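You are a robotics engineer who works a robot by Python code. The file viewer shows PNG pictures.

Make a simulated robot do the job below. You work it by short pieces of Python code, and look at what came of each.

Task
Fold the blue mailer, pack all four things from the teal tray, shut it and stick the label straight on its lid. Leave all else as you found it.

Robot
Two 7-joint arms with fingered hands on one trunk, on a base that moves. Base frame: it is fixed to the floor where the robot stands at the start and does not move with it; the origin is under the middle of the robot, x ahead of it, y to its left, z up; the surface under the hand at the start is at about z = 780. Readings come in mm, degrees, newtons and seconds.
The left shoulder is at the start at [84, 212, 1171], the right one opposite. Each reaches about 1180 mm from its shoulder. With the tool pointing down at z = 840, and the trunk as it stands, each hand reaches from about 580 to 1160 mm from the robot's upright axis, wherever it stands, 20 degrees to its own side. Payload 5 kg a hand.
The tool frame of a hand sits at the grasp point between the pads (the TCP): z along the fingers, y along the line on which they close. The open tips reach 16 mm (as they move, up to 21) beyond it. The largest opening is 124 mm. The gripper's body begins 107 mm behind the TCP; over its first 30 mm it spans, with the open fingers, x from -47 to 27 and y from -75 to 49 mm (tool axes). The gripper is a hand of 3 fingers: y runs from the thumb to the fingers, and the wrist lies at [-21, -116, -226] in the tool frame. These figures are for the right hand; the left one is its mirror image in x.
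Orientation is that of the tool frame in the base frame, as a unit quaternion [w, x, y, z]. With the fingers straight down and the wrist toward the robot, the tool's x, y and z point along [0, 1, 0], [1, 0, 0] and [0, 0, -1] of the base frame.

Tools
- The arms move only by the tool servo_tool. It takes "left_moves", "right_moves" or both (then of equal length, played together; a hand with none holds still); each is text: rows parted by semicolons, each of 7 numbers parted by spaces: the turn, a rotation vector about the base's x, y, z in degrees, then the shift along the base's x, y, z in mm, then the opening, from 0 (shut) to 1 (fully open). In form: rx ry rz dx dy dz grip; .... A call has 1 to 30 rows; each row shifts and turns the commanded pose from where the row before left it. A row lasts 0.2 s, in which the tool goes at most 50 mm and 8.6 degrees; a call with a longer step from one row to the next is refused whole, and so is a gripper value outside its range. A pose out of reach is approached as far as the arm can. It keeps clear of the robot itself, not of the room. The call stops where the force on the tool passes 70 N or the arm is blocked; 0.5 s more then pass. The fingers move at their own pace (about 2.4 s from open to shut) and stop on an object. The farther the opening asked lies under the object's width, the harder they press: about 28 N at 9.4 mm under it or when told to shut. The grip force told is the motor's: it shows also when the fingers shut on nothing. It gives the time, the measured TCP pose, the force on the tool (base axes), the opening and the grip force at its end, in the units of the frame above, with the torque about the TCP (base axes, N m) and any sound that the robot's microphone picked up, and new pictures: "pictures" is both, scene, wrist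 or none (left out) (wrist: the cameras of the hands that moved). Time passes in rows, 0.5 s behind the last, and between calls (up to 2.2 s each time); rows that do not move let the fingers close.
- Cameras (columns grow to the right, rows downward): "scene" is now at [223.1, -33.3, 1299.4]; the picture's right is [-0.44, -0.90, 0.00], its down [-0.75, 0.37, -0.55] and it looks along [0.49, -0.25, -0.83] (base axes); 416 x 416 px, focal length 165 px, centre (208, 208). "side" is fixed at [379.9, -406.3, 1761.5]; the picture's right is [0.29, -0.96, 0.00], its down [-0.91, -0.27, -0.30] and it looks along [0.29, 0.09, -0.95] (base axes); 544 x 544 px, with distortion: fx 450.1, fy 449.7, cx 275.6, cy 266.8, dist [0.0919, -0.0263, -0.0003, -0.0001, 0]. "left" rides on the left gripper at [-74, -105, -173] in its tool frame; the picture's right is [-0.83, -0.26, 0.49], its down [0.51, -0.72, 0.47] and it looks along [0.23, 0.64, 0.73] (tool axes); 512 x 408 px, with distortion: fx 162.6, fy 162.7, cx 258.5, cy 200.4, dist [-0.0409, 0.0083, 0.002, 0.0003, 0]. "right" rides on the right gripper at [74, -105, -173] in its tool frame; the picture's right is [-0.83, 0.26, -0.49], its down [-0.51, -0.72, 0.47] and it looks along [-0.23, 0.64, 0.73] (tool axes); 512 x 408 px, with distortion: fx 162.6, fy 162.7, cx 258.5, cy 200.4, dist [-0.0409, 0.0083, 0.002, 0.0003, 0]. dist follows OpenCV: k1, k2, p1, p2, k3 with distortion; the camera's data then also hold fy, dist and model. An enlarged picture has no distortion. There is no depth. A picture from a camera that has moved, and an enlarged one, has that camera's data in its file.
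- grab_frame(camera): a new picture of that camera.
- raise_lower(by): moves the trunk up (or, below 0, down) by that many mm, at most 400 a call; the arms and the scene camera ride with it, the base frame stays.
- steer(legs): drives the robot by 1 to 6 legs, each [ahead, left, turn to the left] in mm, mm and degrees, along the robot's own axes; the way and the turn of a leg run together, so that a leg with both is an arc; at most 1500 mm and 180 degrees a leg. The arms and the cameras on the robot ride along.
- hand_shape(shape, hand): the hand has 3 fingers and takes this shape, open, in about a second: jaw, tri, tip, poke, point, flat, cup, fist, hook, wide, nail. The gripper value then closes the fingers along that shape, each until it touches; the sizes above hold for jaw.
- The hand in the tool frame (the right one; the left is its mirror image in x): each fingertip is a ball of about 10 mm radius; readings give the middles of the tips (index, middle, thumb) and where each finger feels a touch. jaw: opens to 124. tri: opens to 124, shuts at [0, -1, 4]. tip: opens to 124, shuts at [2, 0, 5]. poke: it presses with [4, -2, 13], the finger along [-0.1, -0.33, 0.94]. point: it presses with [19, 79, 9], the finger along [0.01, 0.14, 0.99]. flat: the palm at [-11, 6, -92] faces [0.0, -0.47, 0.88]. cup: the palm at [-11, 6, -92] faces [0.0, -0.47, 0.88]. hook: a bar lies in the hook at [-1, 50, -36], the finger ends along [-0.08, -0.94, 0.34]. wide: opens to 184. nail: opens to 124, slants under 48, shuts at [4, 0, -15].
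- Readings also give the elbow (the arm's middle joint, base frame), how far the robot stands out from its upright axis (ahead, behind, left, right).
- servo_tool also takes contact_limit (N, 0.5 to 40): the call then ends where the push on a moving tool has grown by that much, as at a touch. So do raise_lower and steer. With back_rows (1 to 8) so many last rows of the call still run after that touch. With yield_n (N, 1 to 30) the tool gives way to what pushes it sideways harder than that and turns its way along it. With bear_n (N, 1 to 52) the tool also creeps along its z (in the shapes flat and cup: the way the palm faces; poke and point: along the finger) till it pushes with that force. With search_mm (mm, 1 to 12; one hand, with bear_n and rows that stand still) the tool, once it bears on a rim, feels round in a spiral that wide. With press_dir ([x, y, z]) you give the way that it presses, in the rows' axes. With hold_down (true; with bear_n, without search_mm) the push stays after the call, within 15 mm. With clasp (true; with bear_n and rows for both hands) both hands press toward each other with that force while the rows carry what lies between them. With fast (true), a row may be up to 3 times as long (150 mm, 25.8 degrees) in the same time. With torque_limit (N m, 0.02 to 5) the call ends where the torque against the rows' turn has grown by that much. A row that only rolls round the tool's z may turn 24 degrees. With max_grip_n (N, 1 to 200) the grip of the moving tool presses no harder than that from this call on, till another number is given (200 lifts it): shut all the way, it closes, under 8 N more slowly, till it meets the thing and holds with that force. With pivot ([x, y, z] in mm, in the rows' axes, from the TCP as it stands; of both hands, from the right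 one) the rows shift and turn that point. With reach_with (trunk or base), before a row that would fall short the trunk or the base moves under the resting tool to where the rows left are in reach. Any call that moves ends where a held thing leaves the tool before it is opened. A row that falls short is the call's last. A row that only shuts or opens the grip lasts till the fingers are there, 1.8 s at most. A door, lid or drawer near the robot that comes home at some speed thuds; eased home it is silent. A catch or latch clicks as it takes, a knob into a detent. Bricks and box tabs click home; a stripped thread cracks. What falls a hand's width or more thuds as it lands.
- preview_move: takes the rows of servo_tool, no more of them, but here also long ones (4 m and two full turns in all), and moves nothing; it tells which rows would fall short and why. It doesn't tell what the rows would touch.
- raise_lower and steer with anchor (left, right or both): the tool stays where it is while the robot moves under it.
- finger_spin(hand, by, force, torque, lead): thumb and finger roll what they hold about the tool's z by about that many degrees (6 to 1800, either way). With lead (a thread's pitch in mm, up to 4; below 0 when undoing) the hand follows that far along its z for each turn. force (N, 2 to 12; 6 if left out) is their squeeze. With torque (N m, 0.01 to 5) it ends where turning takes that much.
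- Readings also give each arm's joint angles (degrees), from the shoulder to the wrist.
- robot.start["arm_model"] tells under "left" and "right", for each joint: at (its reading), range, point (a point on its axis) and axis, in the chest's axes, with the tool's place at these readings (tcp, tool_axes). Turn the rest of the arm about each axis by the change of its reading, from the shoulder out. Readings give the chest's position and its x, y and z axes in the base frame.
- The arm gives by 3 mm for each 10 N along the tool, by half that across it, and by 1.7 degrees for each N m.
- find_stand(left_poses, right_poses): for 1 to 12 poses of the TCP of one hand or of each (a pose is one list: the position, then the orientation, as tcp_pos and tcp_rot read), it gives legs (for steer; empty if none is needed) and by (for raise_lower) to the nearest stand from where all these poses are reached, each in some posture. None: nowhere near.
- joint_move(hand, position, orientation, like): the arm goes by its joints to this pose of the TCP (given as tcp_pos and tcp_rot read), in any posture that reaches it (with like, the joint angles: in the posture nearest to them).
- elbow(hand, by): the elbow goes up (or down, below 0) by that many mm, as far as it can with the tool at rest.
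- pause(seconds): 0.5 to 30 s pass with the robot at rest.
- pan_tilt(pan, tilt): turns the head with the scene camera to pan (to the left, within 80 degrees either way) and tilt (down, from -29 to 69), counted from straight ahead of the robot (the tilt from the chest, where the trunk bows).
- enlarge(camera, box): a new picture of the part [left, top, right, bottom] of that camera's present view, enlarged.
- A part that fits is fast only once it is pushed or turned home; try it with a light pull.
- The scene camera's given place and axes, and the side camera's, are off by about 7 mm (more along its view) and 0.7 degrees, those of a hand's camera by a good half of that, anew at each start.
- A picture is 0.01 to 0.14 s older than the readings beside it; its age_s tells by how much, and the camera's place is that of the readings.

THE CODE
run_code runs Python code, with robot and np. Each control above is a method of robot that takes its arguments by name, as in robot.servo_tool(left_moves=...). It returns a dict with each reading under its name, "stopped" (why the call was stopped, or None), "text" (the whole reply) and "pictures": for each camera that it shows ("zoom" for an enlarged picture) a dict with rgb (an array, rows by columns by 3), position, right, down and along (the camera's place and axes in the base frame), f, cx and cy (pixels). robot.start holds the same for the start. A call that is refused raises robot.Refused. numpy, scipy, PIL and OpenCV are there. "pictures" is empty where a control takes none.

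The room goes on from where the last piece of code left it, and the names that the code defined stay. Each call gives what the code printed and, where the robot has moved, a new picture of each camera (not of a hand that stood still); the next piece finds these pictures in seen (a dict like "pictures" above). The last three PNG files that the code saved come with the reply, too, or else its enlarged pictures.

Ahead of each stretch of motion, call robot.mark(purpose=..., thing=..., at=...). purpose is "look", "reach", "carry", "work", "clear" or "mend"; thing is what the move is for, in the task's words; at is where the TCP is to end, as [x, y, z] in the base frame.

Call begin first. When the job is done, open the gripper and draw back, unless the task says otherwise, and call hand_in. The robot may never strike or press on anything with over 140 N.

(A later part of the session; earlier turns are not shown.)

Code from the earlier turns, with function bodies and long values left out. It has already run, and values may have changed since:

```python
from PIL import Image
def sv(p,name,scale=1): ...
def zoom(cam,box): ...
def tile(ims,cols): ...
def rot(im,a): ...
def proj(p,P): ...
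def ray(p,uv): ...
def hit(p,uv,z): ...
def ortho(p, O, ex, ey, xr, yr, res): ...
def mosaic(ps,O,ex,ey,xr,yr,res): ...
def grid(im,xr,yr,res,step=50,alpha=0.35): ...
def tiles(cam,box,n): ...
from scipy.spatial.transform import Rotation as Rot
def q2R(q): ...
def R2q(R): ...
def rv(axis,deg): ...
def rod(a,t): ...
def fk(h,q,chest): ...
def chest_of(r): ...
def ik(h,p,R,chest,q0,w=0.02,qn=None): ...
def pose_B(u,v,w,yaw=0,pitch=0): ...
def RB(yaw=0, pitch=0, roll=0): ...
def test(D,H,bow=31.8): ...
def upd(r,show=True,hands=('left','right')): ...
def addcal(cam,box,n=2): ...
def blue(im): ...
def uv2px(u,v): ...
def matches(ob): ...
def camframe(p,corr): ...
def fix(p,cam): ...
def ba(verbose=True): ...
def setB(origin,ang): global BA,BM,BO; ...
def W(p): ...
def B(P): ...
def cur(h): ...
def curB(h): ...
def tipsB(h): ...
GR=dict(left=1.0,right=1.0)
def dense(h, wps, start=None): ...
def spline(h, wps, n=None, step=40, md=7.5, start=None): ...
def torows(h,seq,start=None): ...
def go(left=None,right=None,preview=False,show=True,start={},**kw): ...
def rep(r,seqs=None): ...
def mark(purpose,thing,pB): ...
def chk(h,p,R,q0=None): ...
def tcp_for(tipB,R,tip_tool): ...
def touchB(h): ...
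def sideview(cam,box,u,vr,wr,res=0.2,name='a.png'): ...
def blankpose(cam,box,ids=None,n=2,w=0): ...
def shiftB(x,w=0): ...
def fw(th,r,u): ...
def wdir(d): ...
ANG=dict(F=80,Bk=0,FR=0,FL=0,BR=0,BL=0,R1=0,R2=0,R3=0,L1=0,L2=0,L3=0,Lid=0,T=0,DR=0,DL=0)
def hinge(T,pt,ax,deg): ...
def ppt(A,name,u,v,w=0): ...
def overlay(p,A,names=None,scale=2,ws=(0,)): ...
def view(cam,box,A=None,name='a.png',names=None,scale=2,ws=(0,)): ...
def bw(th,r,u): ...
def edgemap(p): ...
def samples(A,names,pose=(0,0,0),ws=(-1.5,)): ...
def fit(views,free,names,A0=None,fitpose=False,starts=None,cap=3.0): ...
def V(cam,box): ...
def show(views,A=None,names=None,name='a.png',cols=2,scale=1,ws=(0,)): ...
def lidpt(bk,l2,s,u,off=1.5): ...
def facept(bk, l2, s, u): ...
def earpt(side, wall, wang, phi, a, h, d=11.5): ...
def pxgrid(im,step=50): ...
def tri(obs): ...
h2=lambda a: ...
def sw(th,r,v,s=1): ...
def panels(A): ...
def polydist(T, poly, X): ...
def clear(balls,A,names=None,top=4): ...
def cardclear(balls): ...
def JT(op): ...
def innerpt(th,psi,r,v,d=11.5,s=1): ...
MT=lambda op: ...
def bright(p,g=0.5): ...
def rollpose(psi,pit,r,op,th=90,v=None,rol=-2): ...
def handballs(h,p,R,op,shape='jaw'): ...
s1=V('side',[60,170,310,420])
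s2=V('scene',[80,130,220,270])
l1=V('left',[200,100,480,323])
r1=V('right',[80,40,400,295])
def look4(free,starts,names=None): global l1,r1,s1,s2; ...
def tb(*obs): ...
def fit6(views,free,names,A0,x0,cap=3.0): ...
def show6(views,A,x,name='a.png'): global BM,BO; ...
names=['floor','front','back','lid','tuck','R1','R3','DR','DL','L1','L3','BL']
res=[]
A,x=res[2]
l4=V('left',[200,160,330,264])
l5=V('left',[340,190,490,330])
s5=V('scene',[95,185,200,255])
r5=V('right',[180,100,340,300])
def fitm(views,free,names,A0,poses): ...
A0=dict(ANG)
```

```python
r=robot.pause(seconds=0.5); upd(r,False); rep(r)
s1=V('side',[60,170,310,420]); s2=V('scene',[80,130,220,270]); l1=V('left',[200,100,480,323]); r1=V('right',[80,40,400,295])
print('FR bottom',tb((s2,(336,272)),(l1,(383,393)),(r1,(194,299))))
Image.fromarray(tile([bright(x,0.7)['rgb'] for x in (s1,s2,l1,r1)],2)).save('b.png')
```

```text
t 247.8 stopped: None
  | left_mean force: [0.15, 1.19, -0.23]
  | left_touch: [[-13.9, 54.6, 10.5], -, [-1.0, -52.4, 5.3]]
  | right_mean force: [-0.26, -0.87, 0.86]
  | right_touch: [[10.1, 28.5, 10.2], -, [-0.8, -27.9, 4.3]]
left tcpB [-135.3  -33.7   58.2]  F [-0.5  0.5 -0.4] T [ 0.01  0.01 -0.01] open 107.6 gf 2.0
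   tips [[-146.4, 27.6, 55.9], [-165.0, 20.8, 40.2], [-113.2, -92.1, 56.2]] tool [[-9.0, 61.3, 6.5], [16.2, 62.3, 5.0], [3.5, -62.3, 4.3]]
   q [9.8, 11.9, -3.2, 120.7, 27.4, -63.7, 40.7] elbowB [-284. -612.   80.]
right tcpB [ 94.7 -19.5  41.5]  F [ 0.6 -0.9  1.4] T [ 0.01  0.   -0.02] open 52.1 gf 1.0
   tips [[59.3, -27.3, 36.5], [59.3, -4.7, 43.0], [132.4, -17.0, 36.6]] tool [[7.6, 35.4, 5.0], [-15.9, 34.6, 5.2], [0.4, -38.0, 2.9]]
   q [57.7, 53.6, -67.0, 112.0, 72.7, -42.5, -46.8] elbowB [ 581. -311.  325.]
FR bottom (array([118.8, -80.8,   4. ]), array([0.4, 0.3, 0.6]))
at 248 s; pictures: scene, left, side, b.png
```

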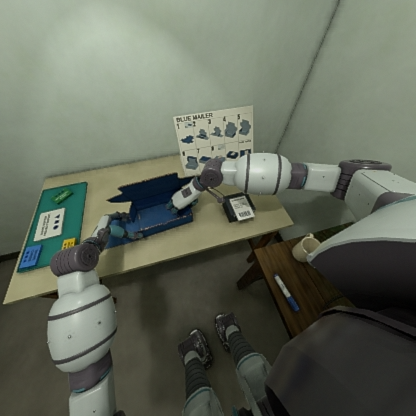

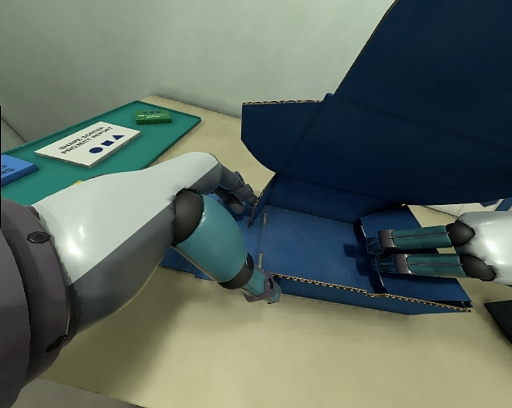

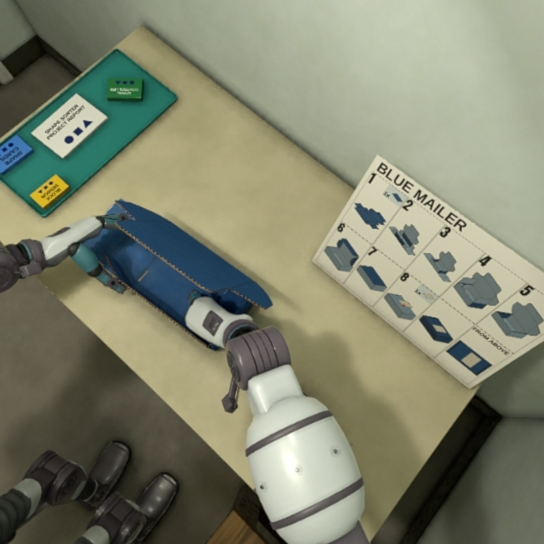

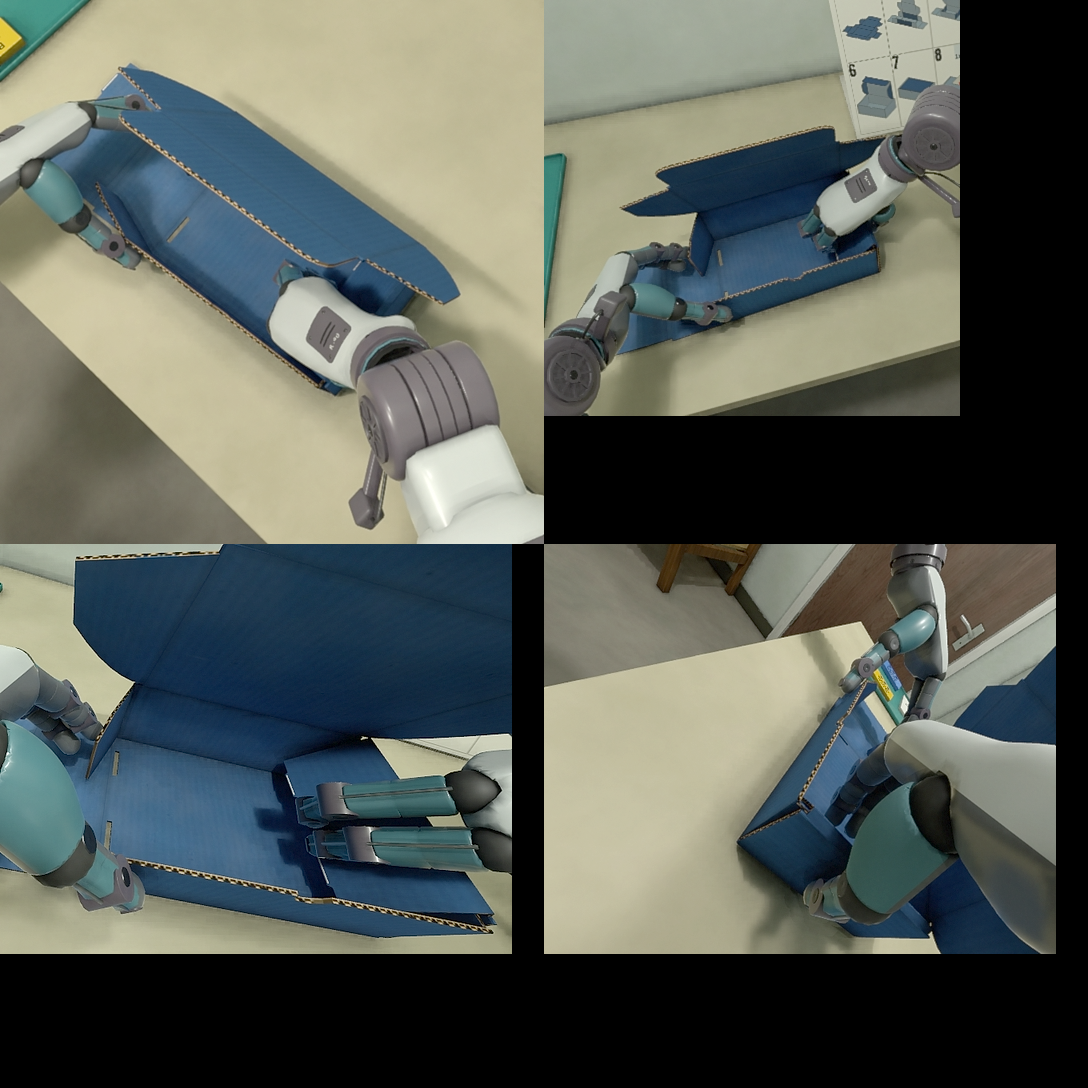

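```python
A0=dict(ANG); A0.update(F=86,Bk=88,Lid=30,R1=89,R2=45,R3=88,FL=25,BL=65,FR=90,BR=90)
fitm([s1,s2,l1,r1],['F','Bk','Lid','R1','R2','R3','BL','FL'],names+['FL'],A0,[(0,0,0),(2,-3,1),(0,-3,-1)])
show([bright(v,0.7) for v in (s1,s2,l1,r1)])
print(tipsB('right').round(1),tipsB('left').round(1),touchB('left'),touchB('right'))
A,x=fit6([s1,s2,l1,r1],['F','Bk','Lid','R1','R3','BL','L1'],names,dict(ANG),[0,0,2,0,0,0])
```

```text
fit {'F': 87.6, 'Bk': 87.6, 'Lid': 28.8, 'R1': 89.4, 'R2': 22.6, 'R3': 109.8, 'BL': 72.8, 'FL': 21.4} [-0.37  0.05 -1.18] cost 1.16
 [ 574.3 -166.8  782.3] -19.87
[[ 60.3 -26.1  36.5]
 [ 59.7  -3.5  43. ]
 [133.1 -14.3  36.6]] [[-146.6   24.5   55.9]
 [-165.    17.3   40.2]
 [-110.9  -94.5   56.2]] [array([-138.2,   20.7,   56.6]), array([-110.8,  -83.7,   57.9])] [array([ 66.9, -26.5,  30.4]), array([122.9, -13.5,  36.1])]
[ 2.5 -0.4  1.2 -0.3 -0.3 -0.1] {'F': np.float64(87.6), 'Bk': np.float64(87.8), 'Lid': np.float64(28.9), 'R1': np.float64(92.1), 'R3': np.float64(108.7), 'BL': np.float64(70.8), 'L1': np.float64(2.3)} 1.14
at 248 s; pictures: a.png
```

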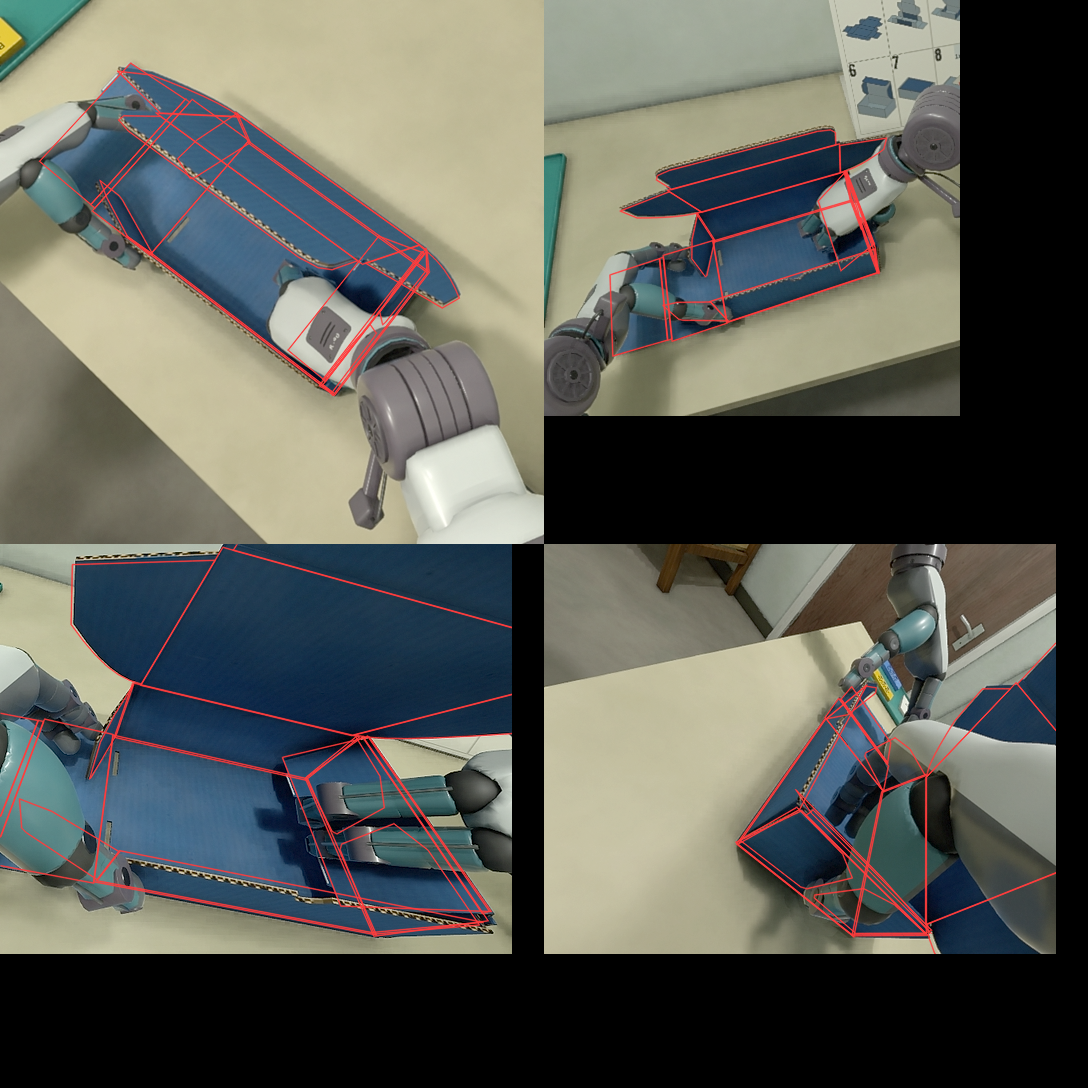

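```python
GR['left']=0.717
pR,RRm=curB('right'); th0=tipsB('right')[2]; print((Rot.from_matrix(RRm@RB(90,0,0).T).as_rotvec(degrees=True)).round(1))
Rn=RB(90,2,-15); sl=Rot.from_matrix(Rn@RRm.T).as_rotvec()
Rs=[]
ops=[47,42,37,32]; 
for i,o in enumerate(ops):
    f=(i+1)/len(ops); R=Rot.from_rotvec(sl*f).as_matrix()@RRm
    Rs.append((tcp_for([132.3,th0[1]+2*f,36.6-10*f],R,[0,-o/2-11,3.5]),R,o/124))
Rs+=[Rs[-1]]*4
print(clear(handballs('right',Rs[-1][0],Rn,32),ANG,['lid','DR','tuck','front','floor'],4))
mark('work','right inner wall of the mailer',Rs[-1][0])
r=go(right=Rs,contact_limit=13,max_grip_n=14)
print(touchB('left'),touchB('right'))
look4(['F','Bk','Lid','R1','R2','R3','FL','BL'],[{'R2':70,'R3':85},{'R2':35,'R3':105}])
```

```text
[16.5  3.7  3.8]
[(14.7, 'floor', 'index', 7), (19.6, 'floor', 'thumb', 31), (21.1, 'floor', 'middle', 15), (30.0, 'front', 'index', 2)]
t 250.1 stopped: None
  | left_mean force: [0.23, 0.69, 0.45]
  | left_touch: [[-12.4, 58.5, 9.7], -, -]
  | right_mean force: [-0.71, -0.8, 1.89]
  | right_touch: [[8.4, 14.2, 6.5], -, [-1.3, -11.9, 3.6]]
  | right joints allow a turn about the tool's z of: [210.0, -210.0]
right tcpB [104.4 -13.7  30.5] err [-1.1 -0.5 -0.4] 0.3deg F [-0.5  0.5  1.1] T [-0.03  0.03  0.01] open 24.6 gf 0.5
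   tips [[82.1, -20.9, 24.6], [82.1, 2.4, 29.7], [127.0, -12.5, 26.3]] tool [[8.6, 22.1, 4.6], [-15.2, 22.2, 5.8], [-0.2, -22.8, 3.6]]
   q [56.9, 53.5, -66.7, 111.4, 69.3, -42.9, -41.5] elbowB [ 587. -299.  323.]
[array([-141.2,   23.5,   56.2])] [array([ 89.9, -20.2,  22.5]), array([116.2, -11.5,  27. ])]
fit {'F': 87.2, 'Bk': 86.1, 'Lid': 29.6, 'R1': 91.3, 'R2': 22.5, 'R3': 136.0, 'FL': 20.4, 'BL': 76.3} [-4.41  0.46 -0.15] cost 1.20
at 250 s; pictures: scene, right, side, a.png
```

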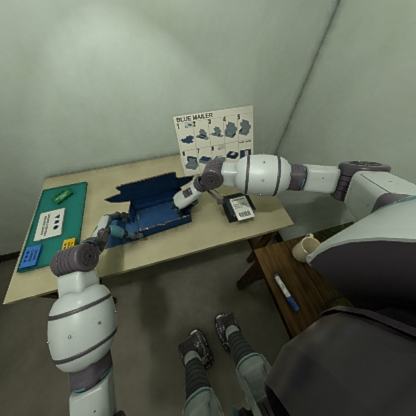

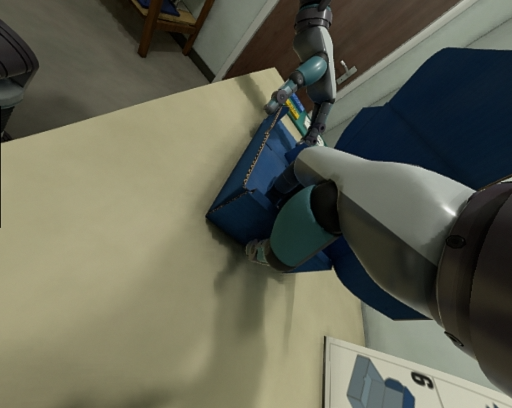

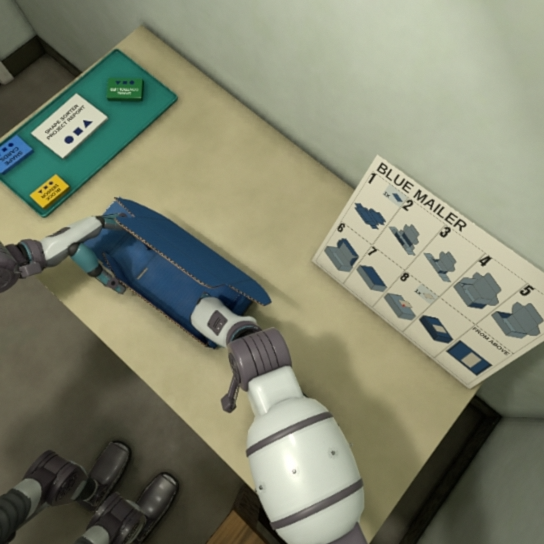

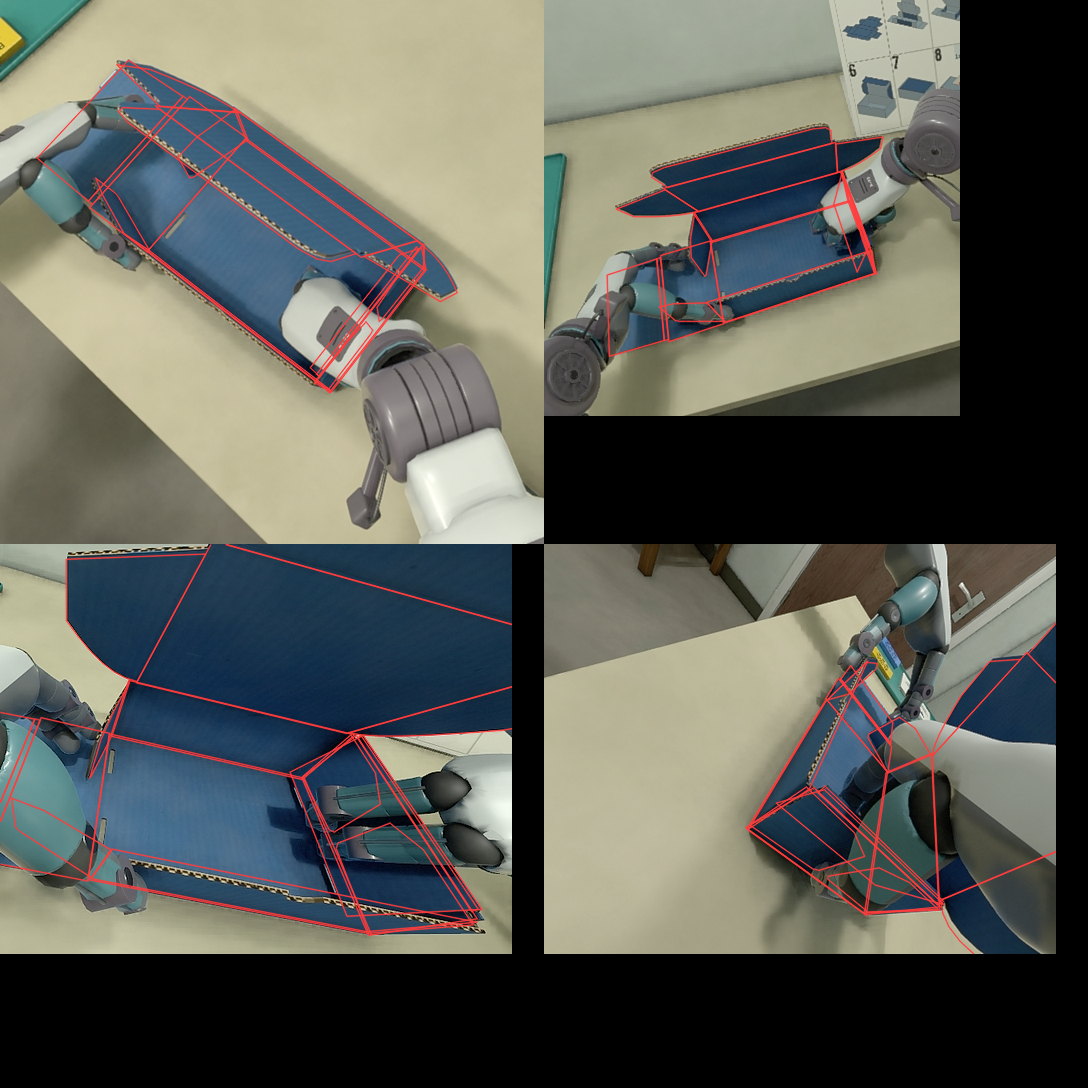

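```python
pR,RRm=curB('right'); print(pR)
Rn=RB(90,0,-12); pT=np.array([117.3,pR[1]+2,27.0])
sl=Rot.from_matrix(Rn@RRm.T).as_rotvec()
Rs=[(pR+(pT-pR)*f,Rot.from_rotvec(sl*f).as_matrix()@RRm,g) for f,g in[(0.33,0.15),(0.67,0.07),(1,0)]]
Rs+=[Rs[-1]]*6
mark('work','right inner wall of the mailer',pT)
r=go(right=Rs,max_grip_n=30)
print(r['text']); print(touchB('right'))
l5=V('left',[340,190,490,330]); r5=V('right',[190,130,350,290]); s5=V('scene',[140,180,205,245]); s6=V('side',[190,285,270,365])
Image.fromarray(tile([bright(v,0.55)['rgb'] for v in (l5,r5,s5,s6)],2)).save('b.png')
```

```text
[108.8184965  -13.91911902  30.51353412]
t 251.5 stopped: stopped in row 4 (left hand): the held thing left the tool; the commanded pose is now the measured one
  | left_touch: [[-13.6, 71.8, 4.1], -, -]
  | right_touch: [[8.0, 6.7, 4.4], [-15.4, 7.1, 2.7], [-0.3, -2.2, 1.2]]
  | right joints allow a turn about the tool's z of: [200.0, -200.0]
  | stopped in row 4 (left hand): the held thing left the tool; the commanded pose is now the measured one
right tcpB [116.7 -12.1  27.8] err [-0.6 -0.2  0.8] 0.9deg F [ 0.7 -0.2 -0.8] T [ 0.01  0.03 -0.03] open 13.5 gf 28.1
   tips [[103.7, -18.2, 22.0], [102.2, 3.9, 29.1], [126.4, -11.2, 26.1]] tool [[7.2, 12.9, 4.5], [-15.9, 14.4, 2.4], [-0.5, -9.7, 1.7]]
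   q [58.8, 53.4, -68.0, 109.9, 72.2, -44.7, -42.1] elbowB [ 594. -292.  328.]
clock: 251.5
left_tcp_pos: [587.3, -28.8, 842.3]
left_tcp_rot: [0.238, 0.642, 0.678, -0.267]
left_wrist_force: [0.0, 0.5, 0.0]
left_ft_torque: [0.01, 0.01, 0.06]
left_opening: 127.8
left_gripper_force: 0.1
left_shape: wide
left_fingertips: [[-7.4, 77.8, 1.4], [16.1, 74.5, 3.2], [0.9, -75.4, 1.0]]
left_touch: [[-13.6, 71.8, 4.1], -, -]
left_joint angles: [9.9, 11.8, -3.2, 120.9, 27.4, -63.8, 40.8]
left_elbow: [84.6, 297.0, 863.6]
right_tcp_pos: [524.9, -268.3, 810.1]
right_tcp_rot: [0.109, 0.171, 0.979, -0.013]
right_wrist_force: [-0.4, -0.6, -0.8]
right_ft_torque: [0.02, -0.02, -0.03]
right_opening: 13.5
right_gripper_force: 28.1
right_shape: jaw
right_fingertips: [[7.2, 12.9, 4.5], [-15.9, 14.4, 2.4], [-0.5, -9.7, 1.7]]
right_touch: [[8.0, 6.7, 4.4], [-15.4, 7.1, 2.7], [-0.3, -2.2, 1.2]]
right_joint angles: [58.8, 53.4, -68.0, 109.9, 72.2, -44.7, -42.1]
right_elbow: [98.6, -620.9, 1110.2]
right joints allow a turn about the tool's z of: [200.0, -200.0]
trunk travel left (down, up): [-518.0, 46.0]
robot x, y, heading: [-11.7, 0.9, -14.3]
stands out: [677.0, 260.0, 378.0, 666.0]
chest position: [10.2, -2.9, 1338.5]
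chest axes: [[0.928, -0.2371, -0.2874], [0.2476, 0.9689, 0.0001], [0.2784, -0.0713, 0.9578]]
head pan, tilt: [-26.4, 56.5]
stopped in row 4 (left hand): the held thing left the tool; the commanded pose is now the measured one
[array([109.9, -19. ,  21.9]), array([109.5,   3.5,  28.6]), array([118.9, -11.6,  26.7])]
at 252 s; pictures: scene, right, left, side, b.png
```

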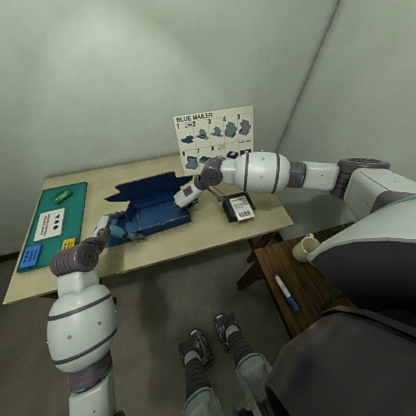

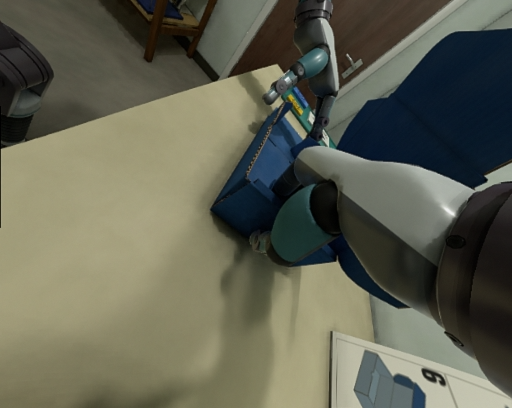

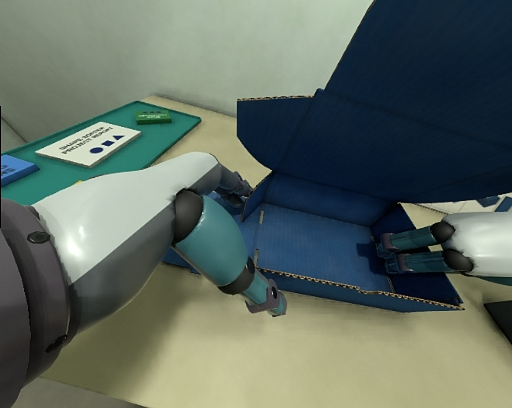

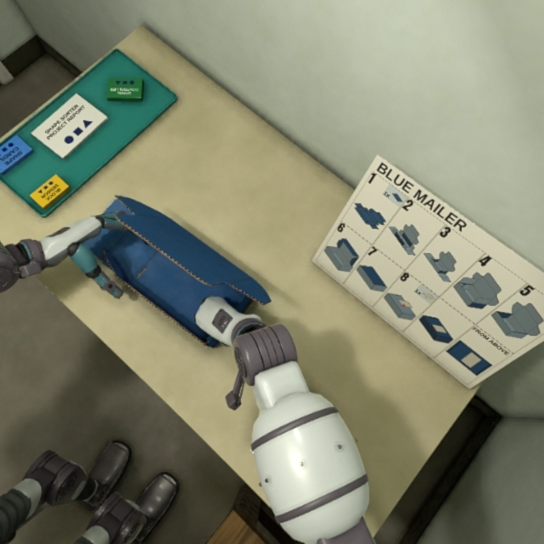

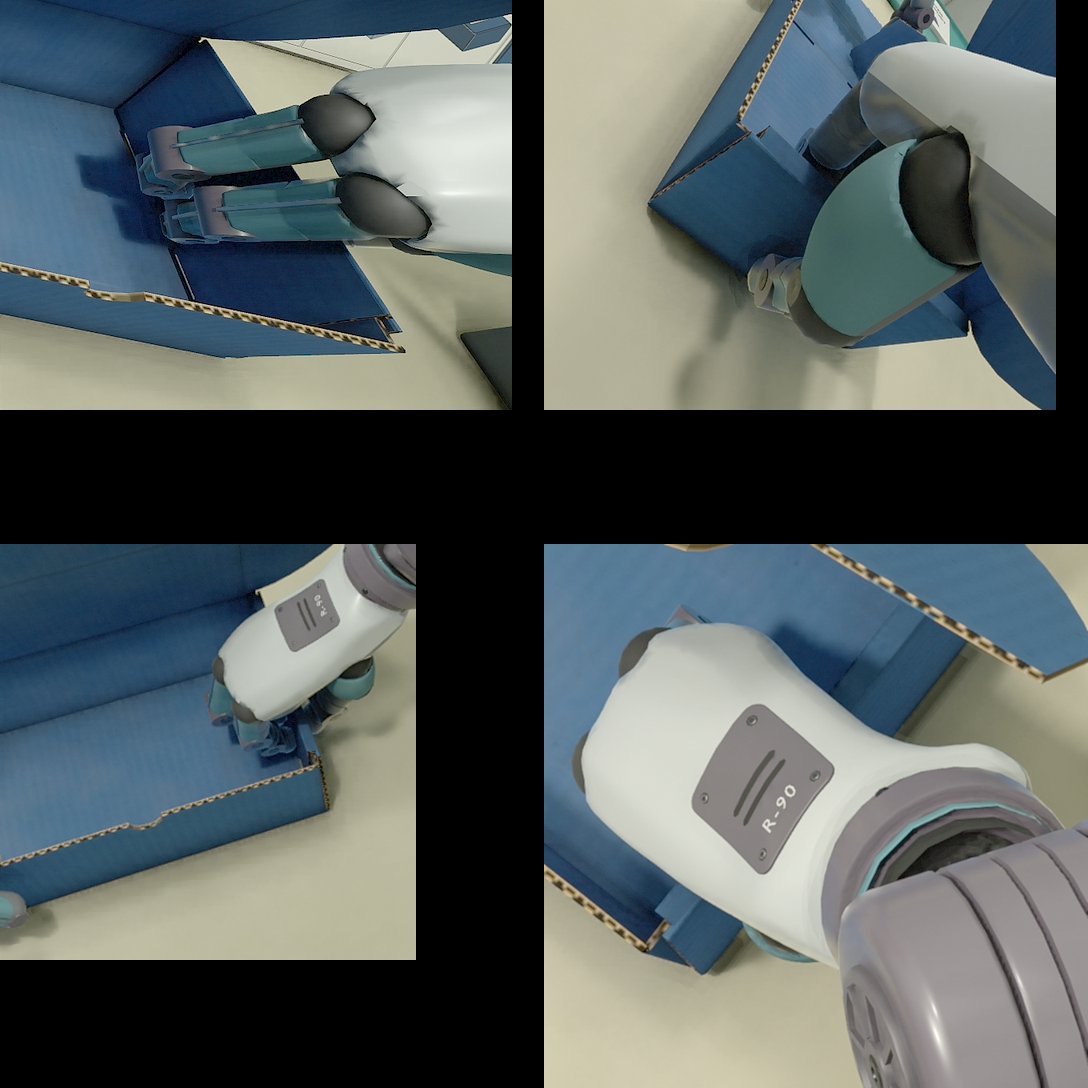

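```python
l6=V('left',[378,255,412,282]); l7=V('left',[435,282,475,314]); l8=V('left',[368,212,402,239]); r6=V('right',[232,160,272,192])
Image.fromarray(tile([bright(v,0.4)['rgb'] for v in (l6,l7,l8,r6)],2)).save('b.png')
look4(['F','Bk','Lid','R1','R2','R3','FL','BL'],[{'R2':70,'R3':108,'F':83,'BL':55},{'R2':45,'R3':133,'F':83,'BL':60}])
print(tipsB('right').round(1),tipsB('left').round(1),touchB('left'),touchB('right'))
```

```text
fit {'F': 87.5, 'Bk': 85.8, 'Lid': 29.5, 'R1': 90.6, 'R2': 54.3, 'R3': 124.8, 'FL': 19.9, 'BL': 63.9} [-1.98  1.41 -0.42] cost 1.18
[[105.9 -18.9  22. ]
 [104.2   3.2  29.1]
 [128.4 -11.7  26.1]] [[-151.1   36.7   59.5]
 [-164.6   26.6   42.7]
 [ -98.8 -107.5   62.9]] [array([-142.9,   33.7,   62. ])] [array([112.1, -19.6,  21.9]), array([111.5,   2.9,  28.6]), array([120.9, -12.1,  26.7])]
at 252 s; pictures: b.png, a.png
```

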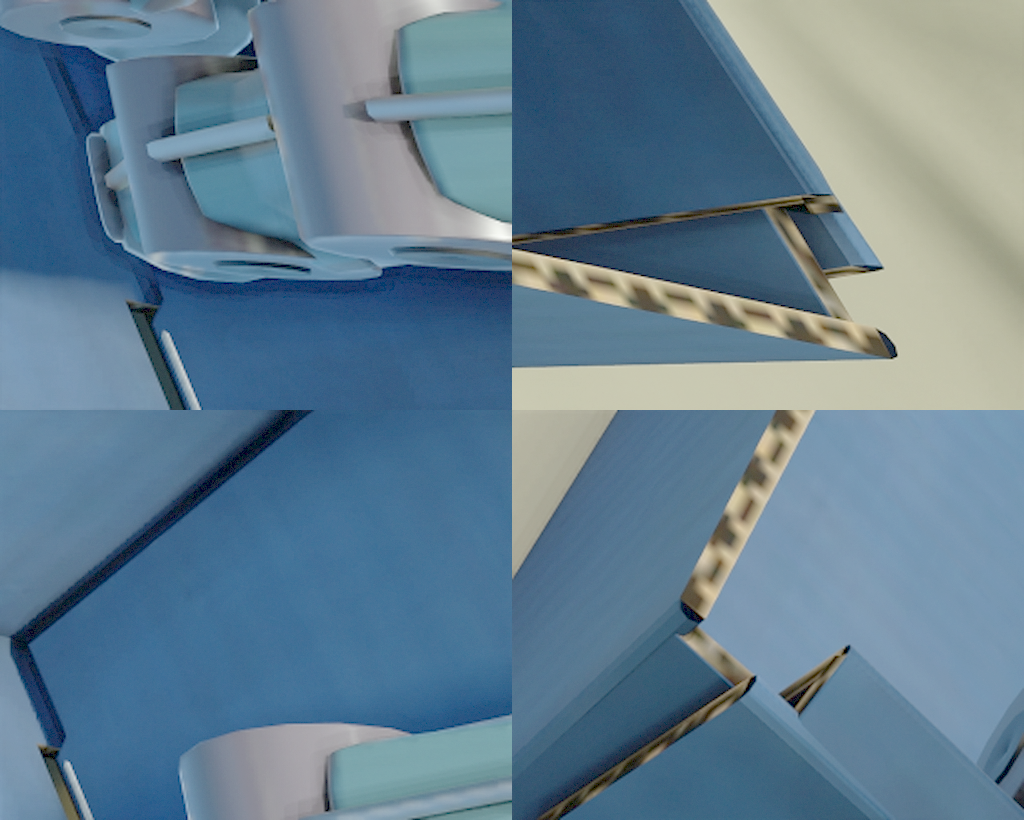

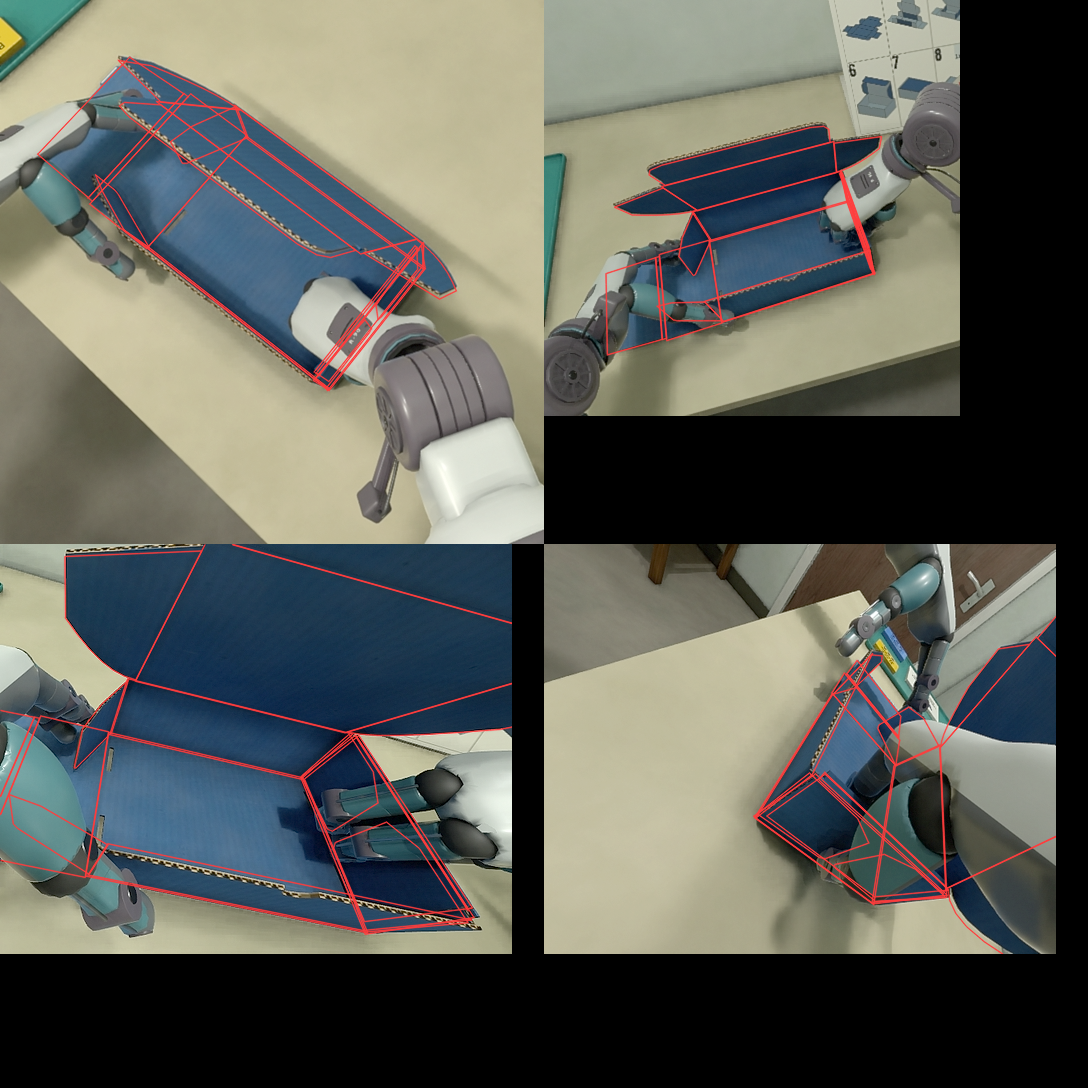

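```python
pR,RRm=curB('right')
Rs=[(pR,RRm,0)]*3+[(pR,rv([0,1,0],-2*i)@RRm,0) for i in range(1,5)]
Rs+=[Rs[-1]]*4
mark('work','right inner wall of the mailer',pR-[0,0,4])
r=go(right=Rs,bear_n=38,press_dir=[0,0,-1])
print(touchB('right'))
l6=V('left',[378,262,418,294]); l7=V('left',[435,282,475,314]); l8=V('left',[362,212,402,244]); r6=V('right',[222,150,282,198])
Image.fromarray(tile([bright(v,0.4)['rgb'] for v in (l6,l7,l8,r6)],2)).save('b.png')
```

```text
t 254.3 stopped: None
  | left_mean force: [0.59, 0.36, 0.24]
  | left_touch: [[-13.0, 69.4, 6.0], -, -]
  | right_mean force: [-3.46, -2.6, 36.33]
  | right_touch: [[6.8, 5.1, 3.0], [-16.0, 3.8, 1.9], [-1.0, -5.3, 2.1]]
  | right joints allow a turn about the tool's z of: [210.0, -190.0]
right tcpB [116.4 -12.4  22.4] err [-2.4  0.3 -5.4] 1.0deg F [ 2.6 -1.9 35.5] T [ 0.    0.13 -0.07] open 12.6 gf 27.7
   tips [[105.6, -19.1, 16.2], [104.8, 3.5, 22.5], [128.9, -10.2, 22.4]] tool [[7.6, 11.5, 3.2], [-15.9, 11.3, 2.3], [-1.6, -12.4, 1.9]]
   q [60.7, 50.7, -69.5, 110.3, 64.2, -51.8, -35.8] elbowB [ 579. -269.  323.]
[array([111.9, -18.3,  17.4]), array([112.2,   3.6,  23.8]), array([121.9, -10.8,  21.2])]
at 254 s; pictures: scene, right, left, side, b.png
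```

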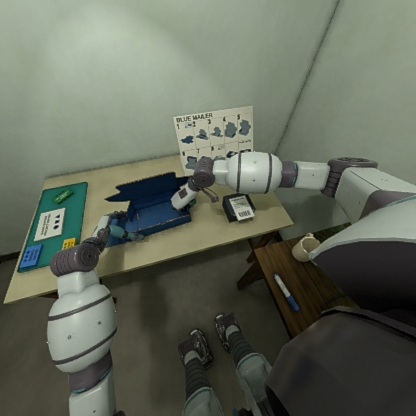

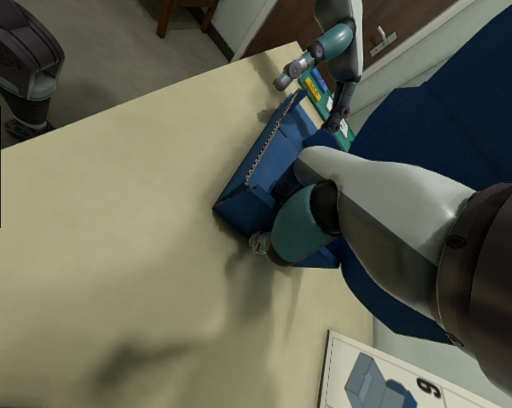

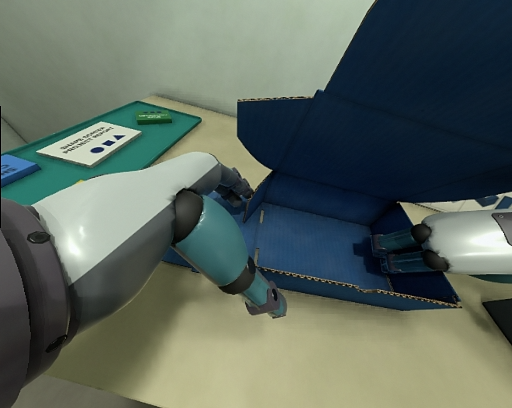

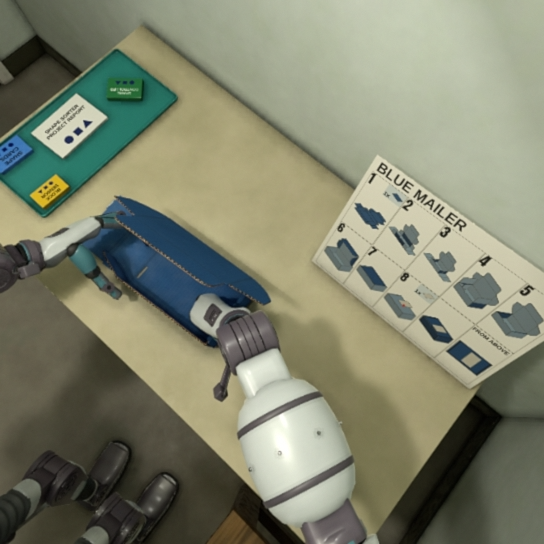

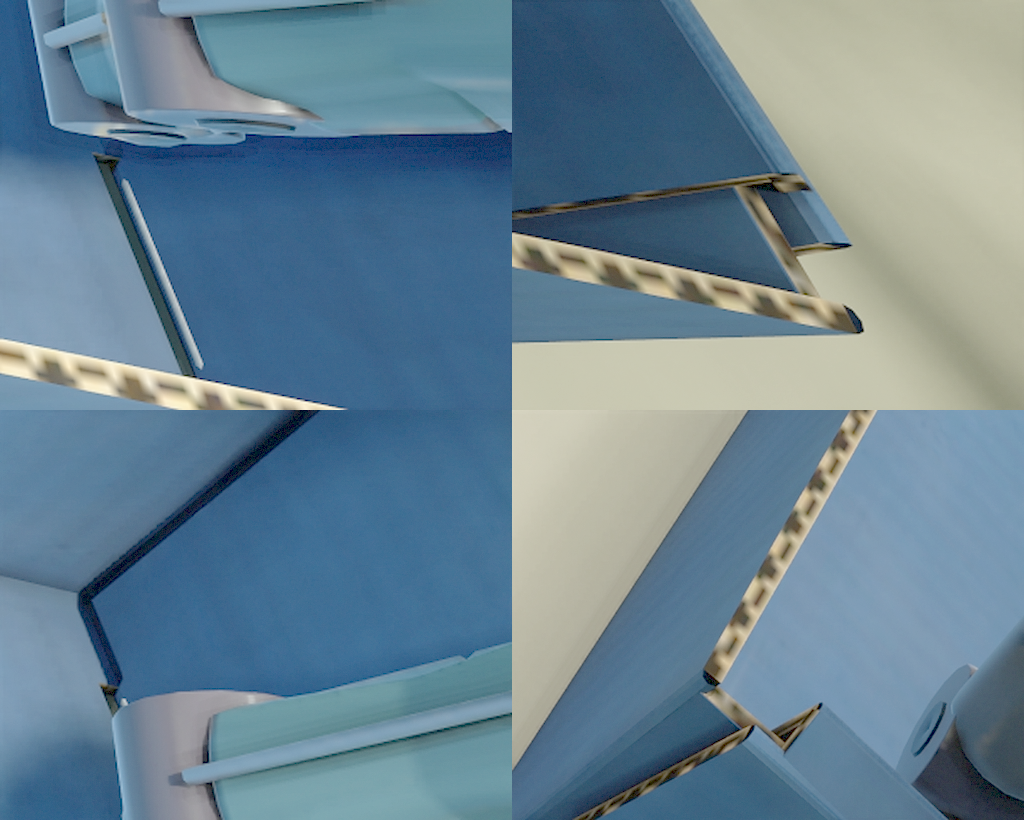

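```python
ANG.update(F=83.0)
pR,RRm=curB('right'); pL,RLm=curB('left'); print(pR,pL,(Rot.from_matrix(RRm@RB(90,0,0).T).as_rotvec(degrees=True)).round(1))
def hh(b1,b2):
    return sorted((round(float(np.linalg.norm(x[1]-y[1])-x[2]-y[2]),1),x[0],y[0]) for x in b1 for y in b2)[:2]
LI=np.array([-8.5,75.0,2.5])   # left index tip at the present opening
for pit,rol in[(0,-3),(6,-3),(6,-5),(10,-2)]:
    RR=RB(90,pit,rol); bR=handballs('right',[117,-12,23],RR,8)
    for lp in(8,14):
        RL_=RB(0,lp,0); p=tcp_for([116.5,-64,90],RL_,LI); bL=handballs('left',p,RL_,128,'wide')
        print(pit,rol,lp,hh(bL,bR),clear(bR,ANG,['lid','DR','tuck'],1),clear(bL,ANG,None,3))
RL_=RB(0,12,0); 
for tip in([116.5,-64,90],[104,-100,66]):
    p=tcp_for(tip,RL_,LI); print(p.round(),[ (n,c.round(0).tolist()) for n,c,r in handballs('left',p,RL_,128,'wide')][31])
    go(left=[(p,RL_,0.717)],preview=True)
```

```text
[116.39872336 -12.36087415  22.41353412] [-127.57294718  -40.09810505   58.81353412] [13.3 -6.6  1.4]
0 -3 8 [(11.8, 'middle', 'palm'), (13.1, 'middle', 'palm')] [(1.8, 'DR', 'wrist', 42)] [(-2.5, 'R2', 'index', 7), (-2.5, 'R3', 'index', 7), (0.8, 'R1', 'index', 7)]
0 -3 14 [(14.6, 'middle', 'palm'), (14.8, 'middle', 'palm')] [(1.8, 'DR', 'wrist', 42)] [(-2.6, 'R2', 'index', 7), (-2.6, 'R3', 'index', 7), (0.7, 'R1', 'index', 7)]
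6 -3 8 [(13.5, 'middle', 'palm'), (13.9, 'index', 'palm')] [(5.2, 'DR', 'wrist', 42)] [(-2.5, 'R2', 'index', 7), (-2.5, 'R3', 'index', 7), (0.8, 'R1', 'index', 7)]
6 -3 14 [(16.5, 'middle', 'palm'), (16.8, 'index', 'palm')] [(5.2, 'DR', 'wrist', 42)] [(-2.6, 'R2', 'index', 7), (-2.6, 'R3', 'index', 7), (0.7, 'R1', 'index', 7)]
6 -5 8 [(10.0, 'middle', 'palm'), (10.5, 'index', 'palm')] [(10.7, 'DR', 'wrist', 42)] [(-2.5, 'R2', 'index', 7), (-2.5, 'R3', 'index', 7), (0.8, 'R1', 'index', 7)]
6 -5 14 [(13.0, 'middle', 'palm'), (13.4, 'index', 'palm')] [(10.7, 'DR', 'wrist', 42)] [(-2.6, 'R2', 'index', 7), (-2.6, 'R3', 'index', 7), (0.7, 'R1', 'index', 7)]
10 -2 8 [(14.3, 'index', 'palm'), (16.2, 'index', 'palm')] [(8.4, 'DR', 'wrist', 42)] [(-2.5, 'R2', 'index', 7), (-2.5, 'R3', 'index', 7), (0.8, 'R1', 'index', 7)]
10 -2 14 [(17.4, 'index', 'palm'), (17.8, 'index', 'palm')] [(8.4, 'DR', 'wrist', 42)] [(-2.6, 'R2', 'index', 7), (-2.6, 'R3', 'index', 7), (0.7, 'R1', 'index', 7)]
[ 108. -138.   77.] ('thumb', [108.0, -210.0, 60.0])
1 rows; every row is in reach
left fingertips at the last pose, as now bent (base frame): [[479.0, -249.0, 874.0], [489.0, -227.0, 873.0], [344.0, -190.0, 844.0]]
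[  96. -174.   53.] ('thumb', [96.0, -246.0, 36.0])
1 rows; every row is in reach
left fingertips at the last pose, as now bent (base frame): [[450.0, -225.0, 850.0], [460.0, -203.0, 849.0], [314.0, -165.0, 820.0]]
at 254 s; pictures: scene, side
```

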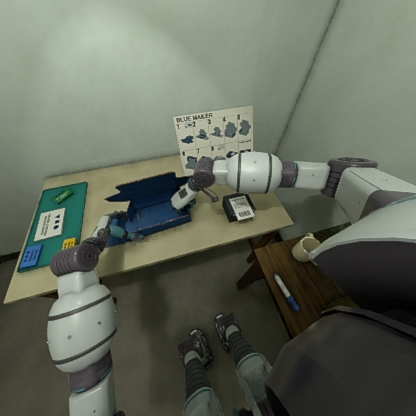

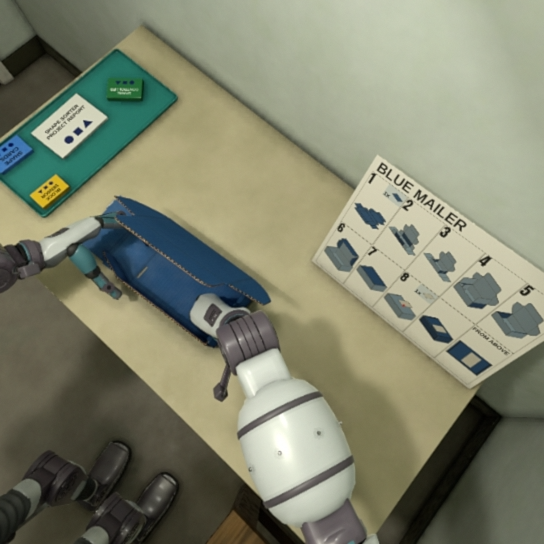

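```python
RL_=RB(0,8,0); LI=np.array([-8.5,41,5.]); gL=62/184
pA=tcp_for([104,-106,65],RL_,LI)
wp=[(pL+[-12,-8,10],RLm,0.717),(pL+[-22,-35,48],RLm,0.717),((-105,-120,112),RB(14,3,-28),gL),((0,-152,92),RB(4,7,-8),gL),(pA,RL_,gL)]
Ls=spline('left',wp,step=32)
RR=RB(90,6,-5); sl=Rot.from_matrix(RR@RRm.T).as_rotvec()
Rs=[(pR,RRm,0)]*3+[(pR+[0.1*i,0,0],Rot.from_rotvec(sl*i/6).as_matrix()@RRm,0) for i in range(1,7)]
o=128
for p,R,g in Ls:
    o=max(g*184,o-10); print(p.round(0),round(o),clear(handballs('left',p,R,o,'wide'),ANG,top=2))
bL=handballs('left',tcp_for([116.5,-64,90],RL_,LI),RL_,62); print(hh(bL,handballs('right',[117,-12,22.4],RR,8)))
go(left=Ls,right=Rs,preview=True)
```

```text
[-144.  -56.   81.] 132 [(13.8, 'BL', 'index', 7), (22.8, 'BL', 'middle', 15)]
[-150.  -74.  107.] 132 [(41.2, 'BL', 'index', 7), (42.8, 'BL', 'middle', 15)]
[-139.  -95.  110.] 122 [(33.5, 'FL', 'middle', 15), (49.1, 'FL', 'index', 7)]
[-114. -115.  112.] 112 [(25.3, 'FL', 'middle', 15), (37.4, 'front', 'middle', 15)]
[ -89. -128.  111.] 102 [(21.3, 'front', 'middle', 15), (23.0, 'FL', 'middle', 15)]
[ -59. -140.  106.] 92 [(14.5, 'front', 'middle', 15), (22.6, 'front', 'index', 7)]
[ -27. -149.   99.] 82 [(12.8, 'front', 'middle', 15), (16.8, 'front', 'index', 7)]
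[   4. -152.   91.] 72 [(13.4, 'front', 'middle', 15), (14.5, 'front', 'index', 7)]
[  34. -152.   83.] 62 [(14.0, 'front', 'index', 7), (14.1, 'front', 'middle', 15)]
[  65. -151.   74.] 62 [(11.2, 'front', 'index', 7), (11.6, 'front', 'middle', 15)]
[  96. -147.   64.] 62 [(8.6, 'front', 'index', 6), (8.6, 'front', 'middle', 14)]
[(1.1, 'index', 'palm'), (1.1, 'index', 'palm')]
11 rows; every row is in reach
left fingertips at the last pose, as now bent (base frame): [[476.0, -234.0, 857.0], [485.0, -212.0, 855.0], [338.0, -174.0, 836.0]]
right fingertips at the last pose, as now bent (base frame): [[523.0, -256.0, 786.0], [544.0, -264.0, 789.0], [522.0, -280.0, 785.0]]
at 254 s; pictures: scene, side
```

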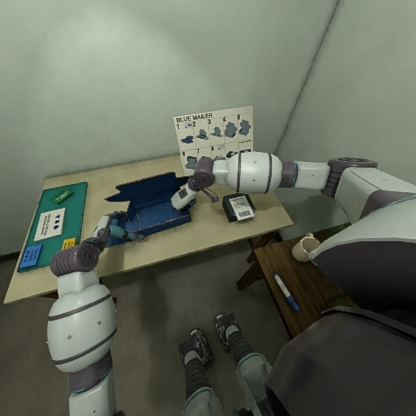

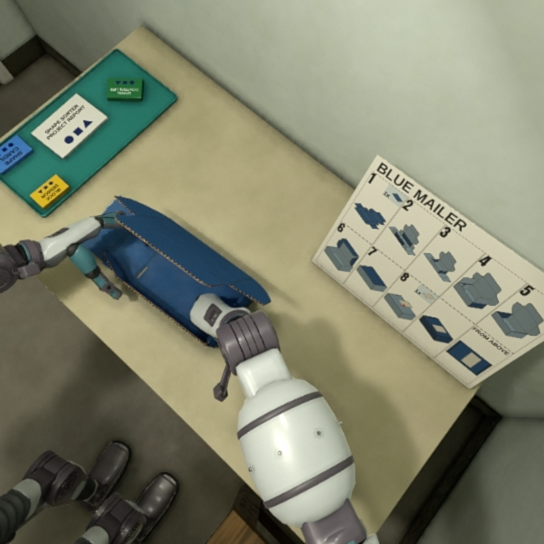

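```python
RL_=RB(0,12,0); pA=tcp_for([104,-110,66],RL_,LI)
wp=[(pL+[-12,-8,10],RLm,0.717),(pL+[-22,-35,48],RLm,gL),((-105,-128,114),RB(14,4,-28),gL),((0,-165,94),RB(4,10,-8),gL),(pA,RL_,gL)]
Ls=spline('left',wp,step=30)
RR=RB(90,6,-4.5); sl=Rot.from_matrix(RR@RRm.T).as_rotvec()
Rs=[(pR,RRm,0)]*3+[(pR+[0.1*i,0,-0.3*i],Rot.from_rotvec(sl*i/7).as_matrix()@RRm,0) for i in range(1,8)]
mark('reach','right inner wall of the mailer',pA)
r=go(left=Ls,right=Rs,max_grip_n=8)
print(touchB('right'))
def look4(free,starts,names=None,boxes=None):
    global s1,s2,l1,r1
    bx=dict(side=[100,170,330,400],scene=[90,135,220,265],left=[130,60,430,300],right=[130,40,430,280]); bx.update(boxes or {})
    s1,s2,l1,r1=[V(c,bx[c]) for c in('side','scene','left','right')]
    A,ps=fit([s1,s2,l1,r1],free,names or ['floor','front','back','lid','tuck','R1','R3','DR','DL','L1','L3','FL','BL'],fitpose=True,starts=starts)
    ANG.update(A); shiftB(ps)
    show([bright(x,0.7) for x in (s1,s2,l1,r1)])
look4(['F','Bk','Lid','R1','R2','R3','FL','BL'],[{'BL':40},{'BL':30,'R2':50,'R3':125}])
```

```text
t 257.9 stopped: None
  | right_touch: [[11.6, 8.7, 9.6], [-15.0, 5.2, 2.6], [0.3, -8.9, 8.1]]
  | left joints allow a turn about the tool's z of: [320.0, -40.0]
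  | right joints allow a turn about the tool's z of: [90.0, -160.0]
left tcpB [  96.5 -148.4   63.6] err [1.  2.8 1.2] 0.4deg F [-0.1  0.5 -0.1] T [-0.01 -0.    0.  ] open 61.8 gf 0.0
   tips [[103.8, -106.6, 67.5], [81.9, -108.4, 67.1], [96.9, -186.9, 50.9]] tool [[-7.5, 41.6, 4.9], [14.4, 39.9, 4.9], [-0.1, -40.3, 4.4]]
   q [18.7, 12.2, -53.1, 127.5, -26.8, -84.9, 44.5] elbowB [-241. -560.   80.]
right tcpB [117.2 -11.5  15.2] err [ 0.1  0.8 -5.1] 0.6deg F [ 1.  -0.8 20.1] T [-0.15  0.02 -0.03] open 11.3 gf 7.9
   tips [[105.1, -19.6, 12.3], [102.4, 3.5, 13.4], [129.4, -11.2, 11.1]] tool [[8.3, 11.7, 3.6], [-14.8, 14.5, 4.3], [-0.1, -12.6, 2.9]]
   q [57.5, 51.5, -65.7, 102.8, 88.2, -46.6, -51.7] elbowB [ 586. -285.  318.]
[array([107.5, -22.5,   5.8]), array([111.8,   3.6,  14.2]), array([125.2, -11.3,   6.2])]
fit {'F': 84.3, 'Bk': 87.6, 'Lid': 28.2, 'R1': 91.2, 'R2': 65.7, 'R3': 120.9, 'FL': 18.0, 'BL': 41.1} [1.46 2.32 0.19] cost 1.35
at 258 s; pictures: scene, right, left, side, a.png
```

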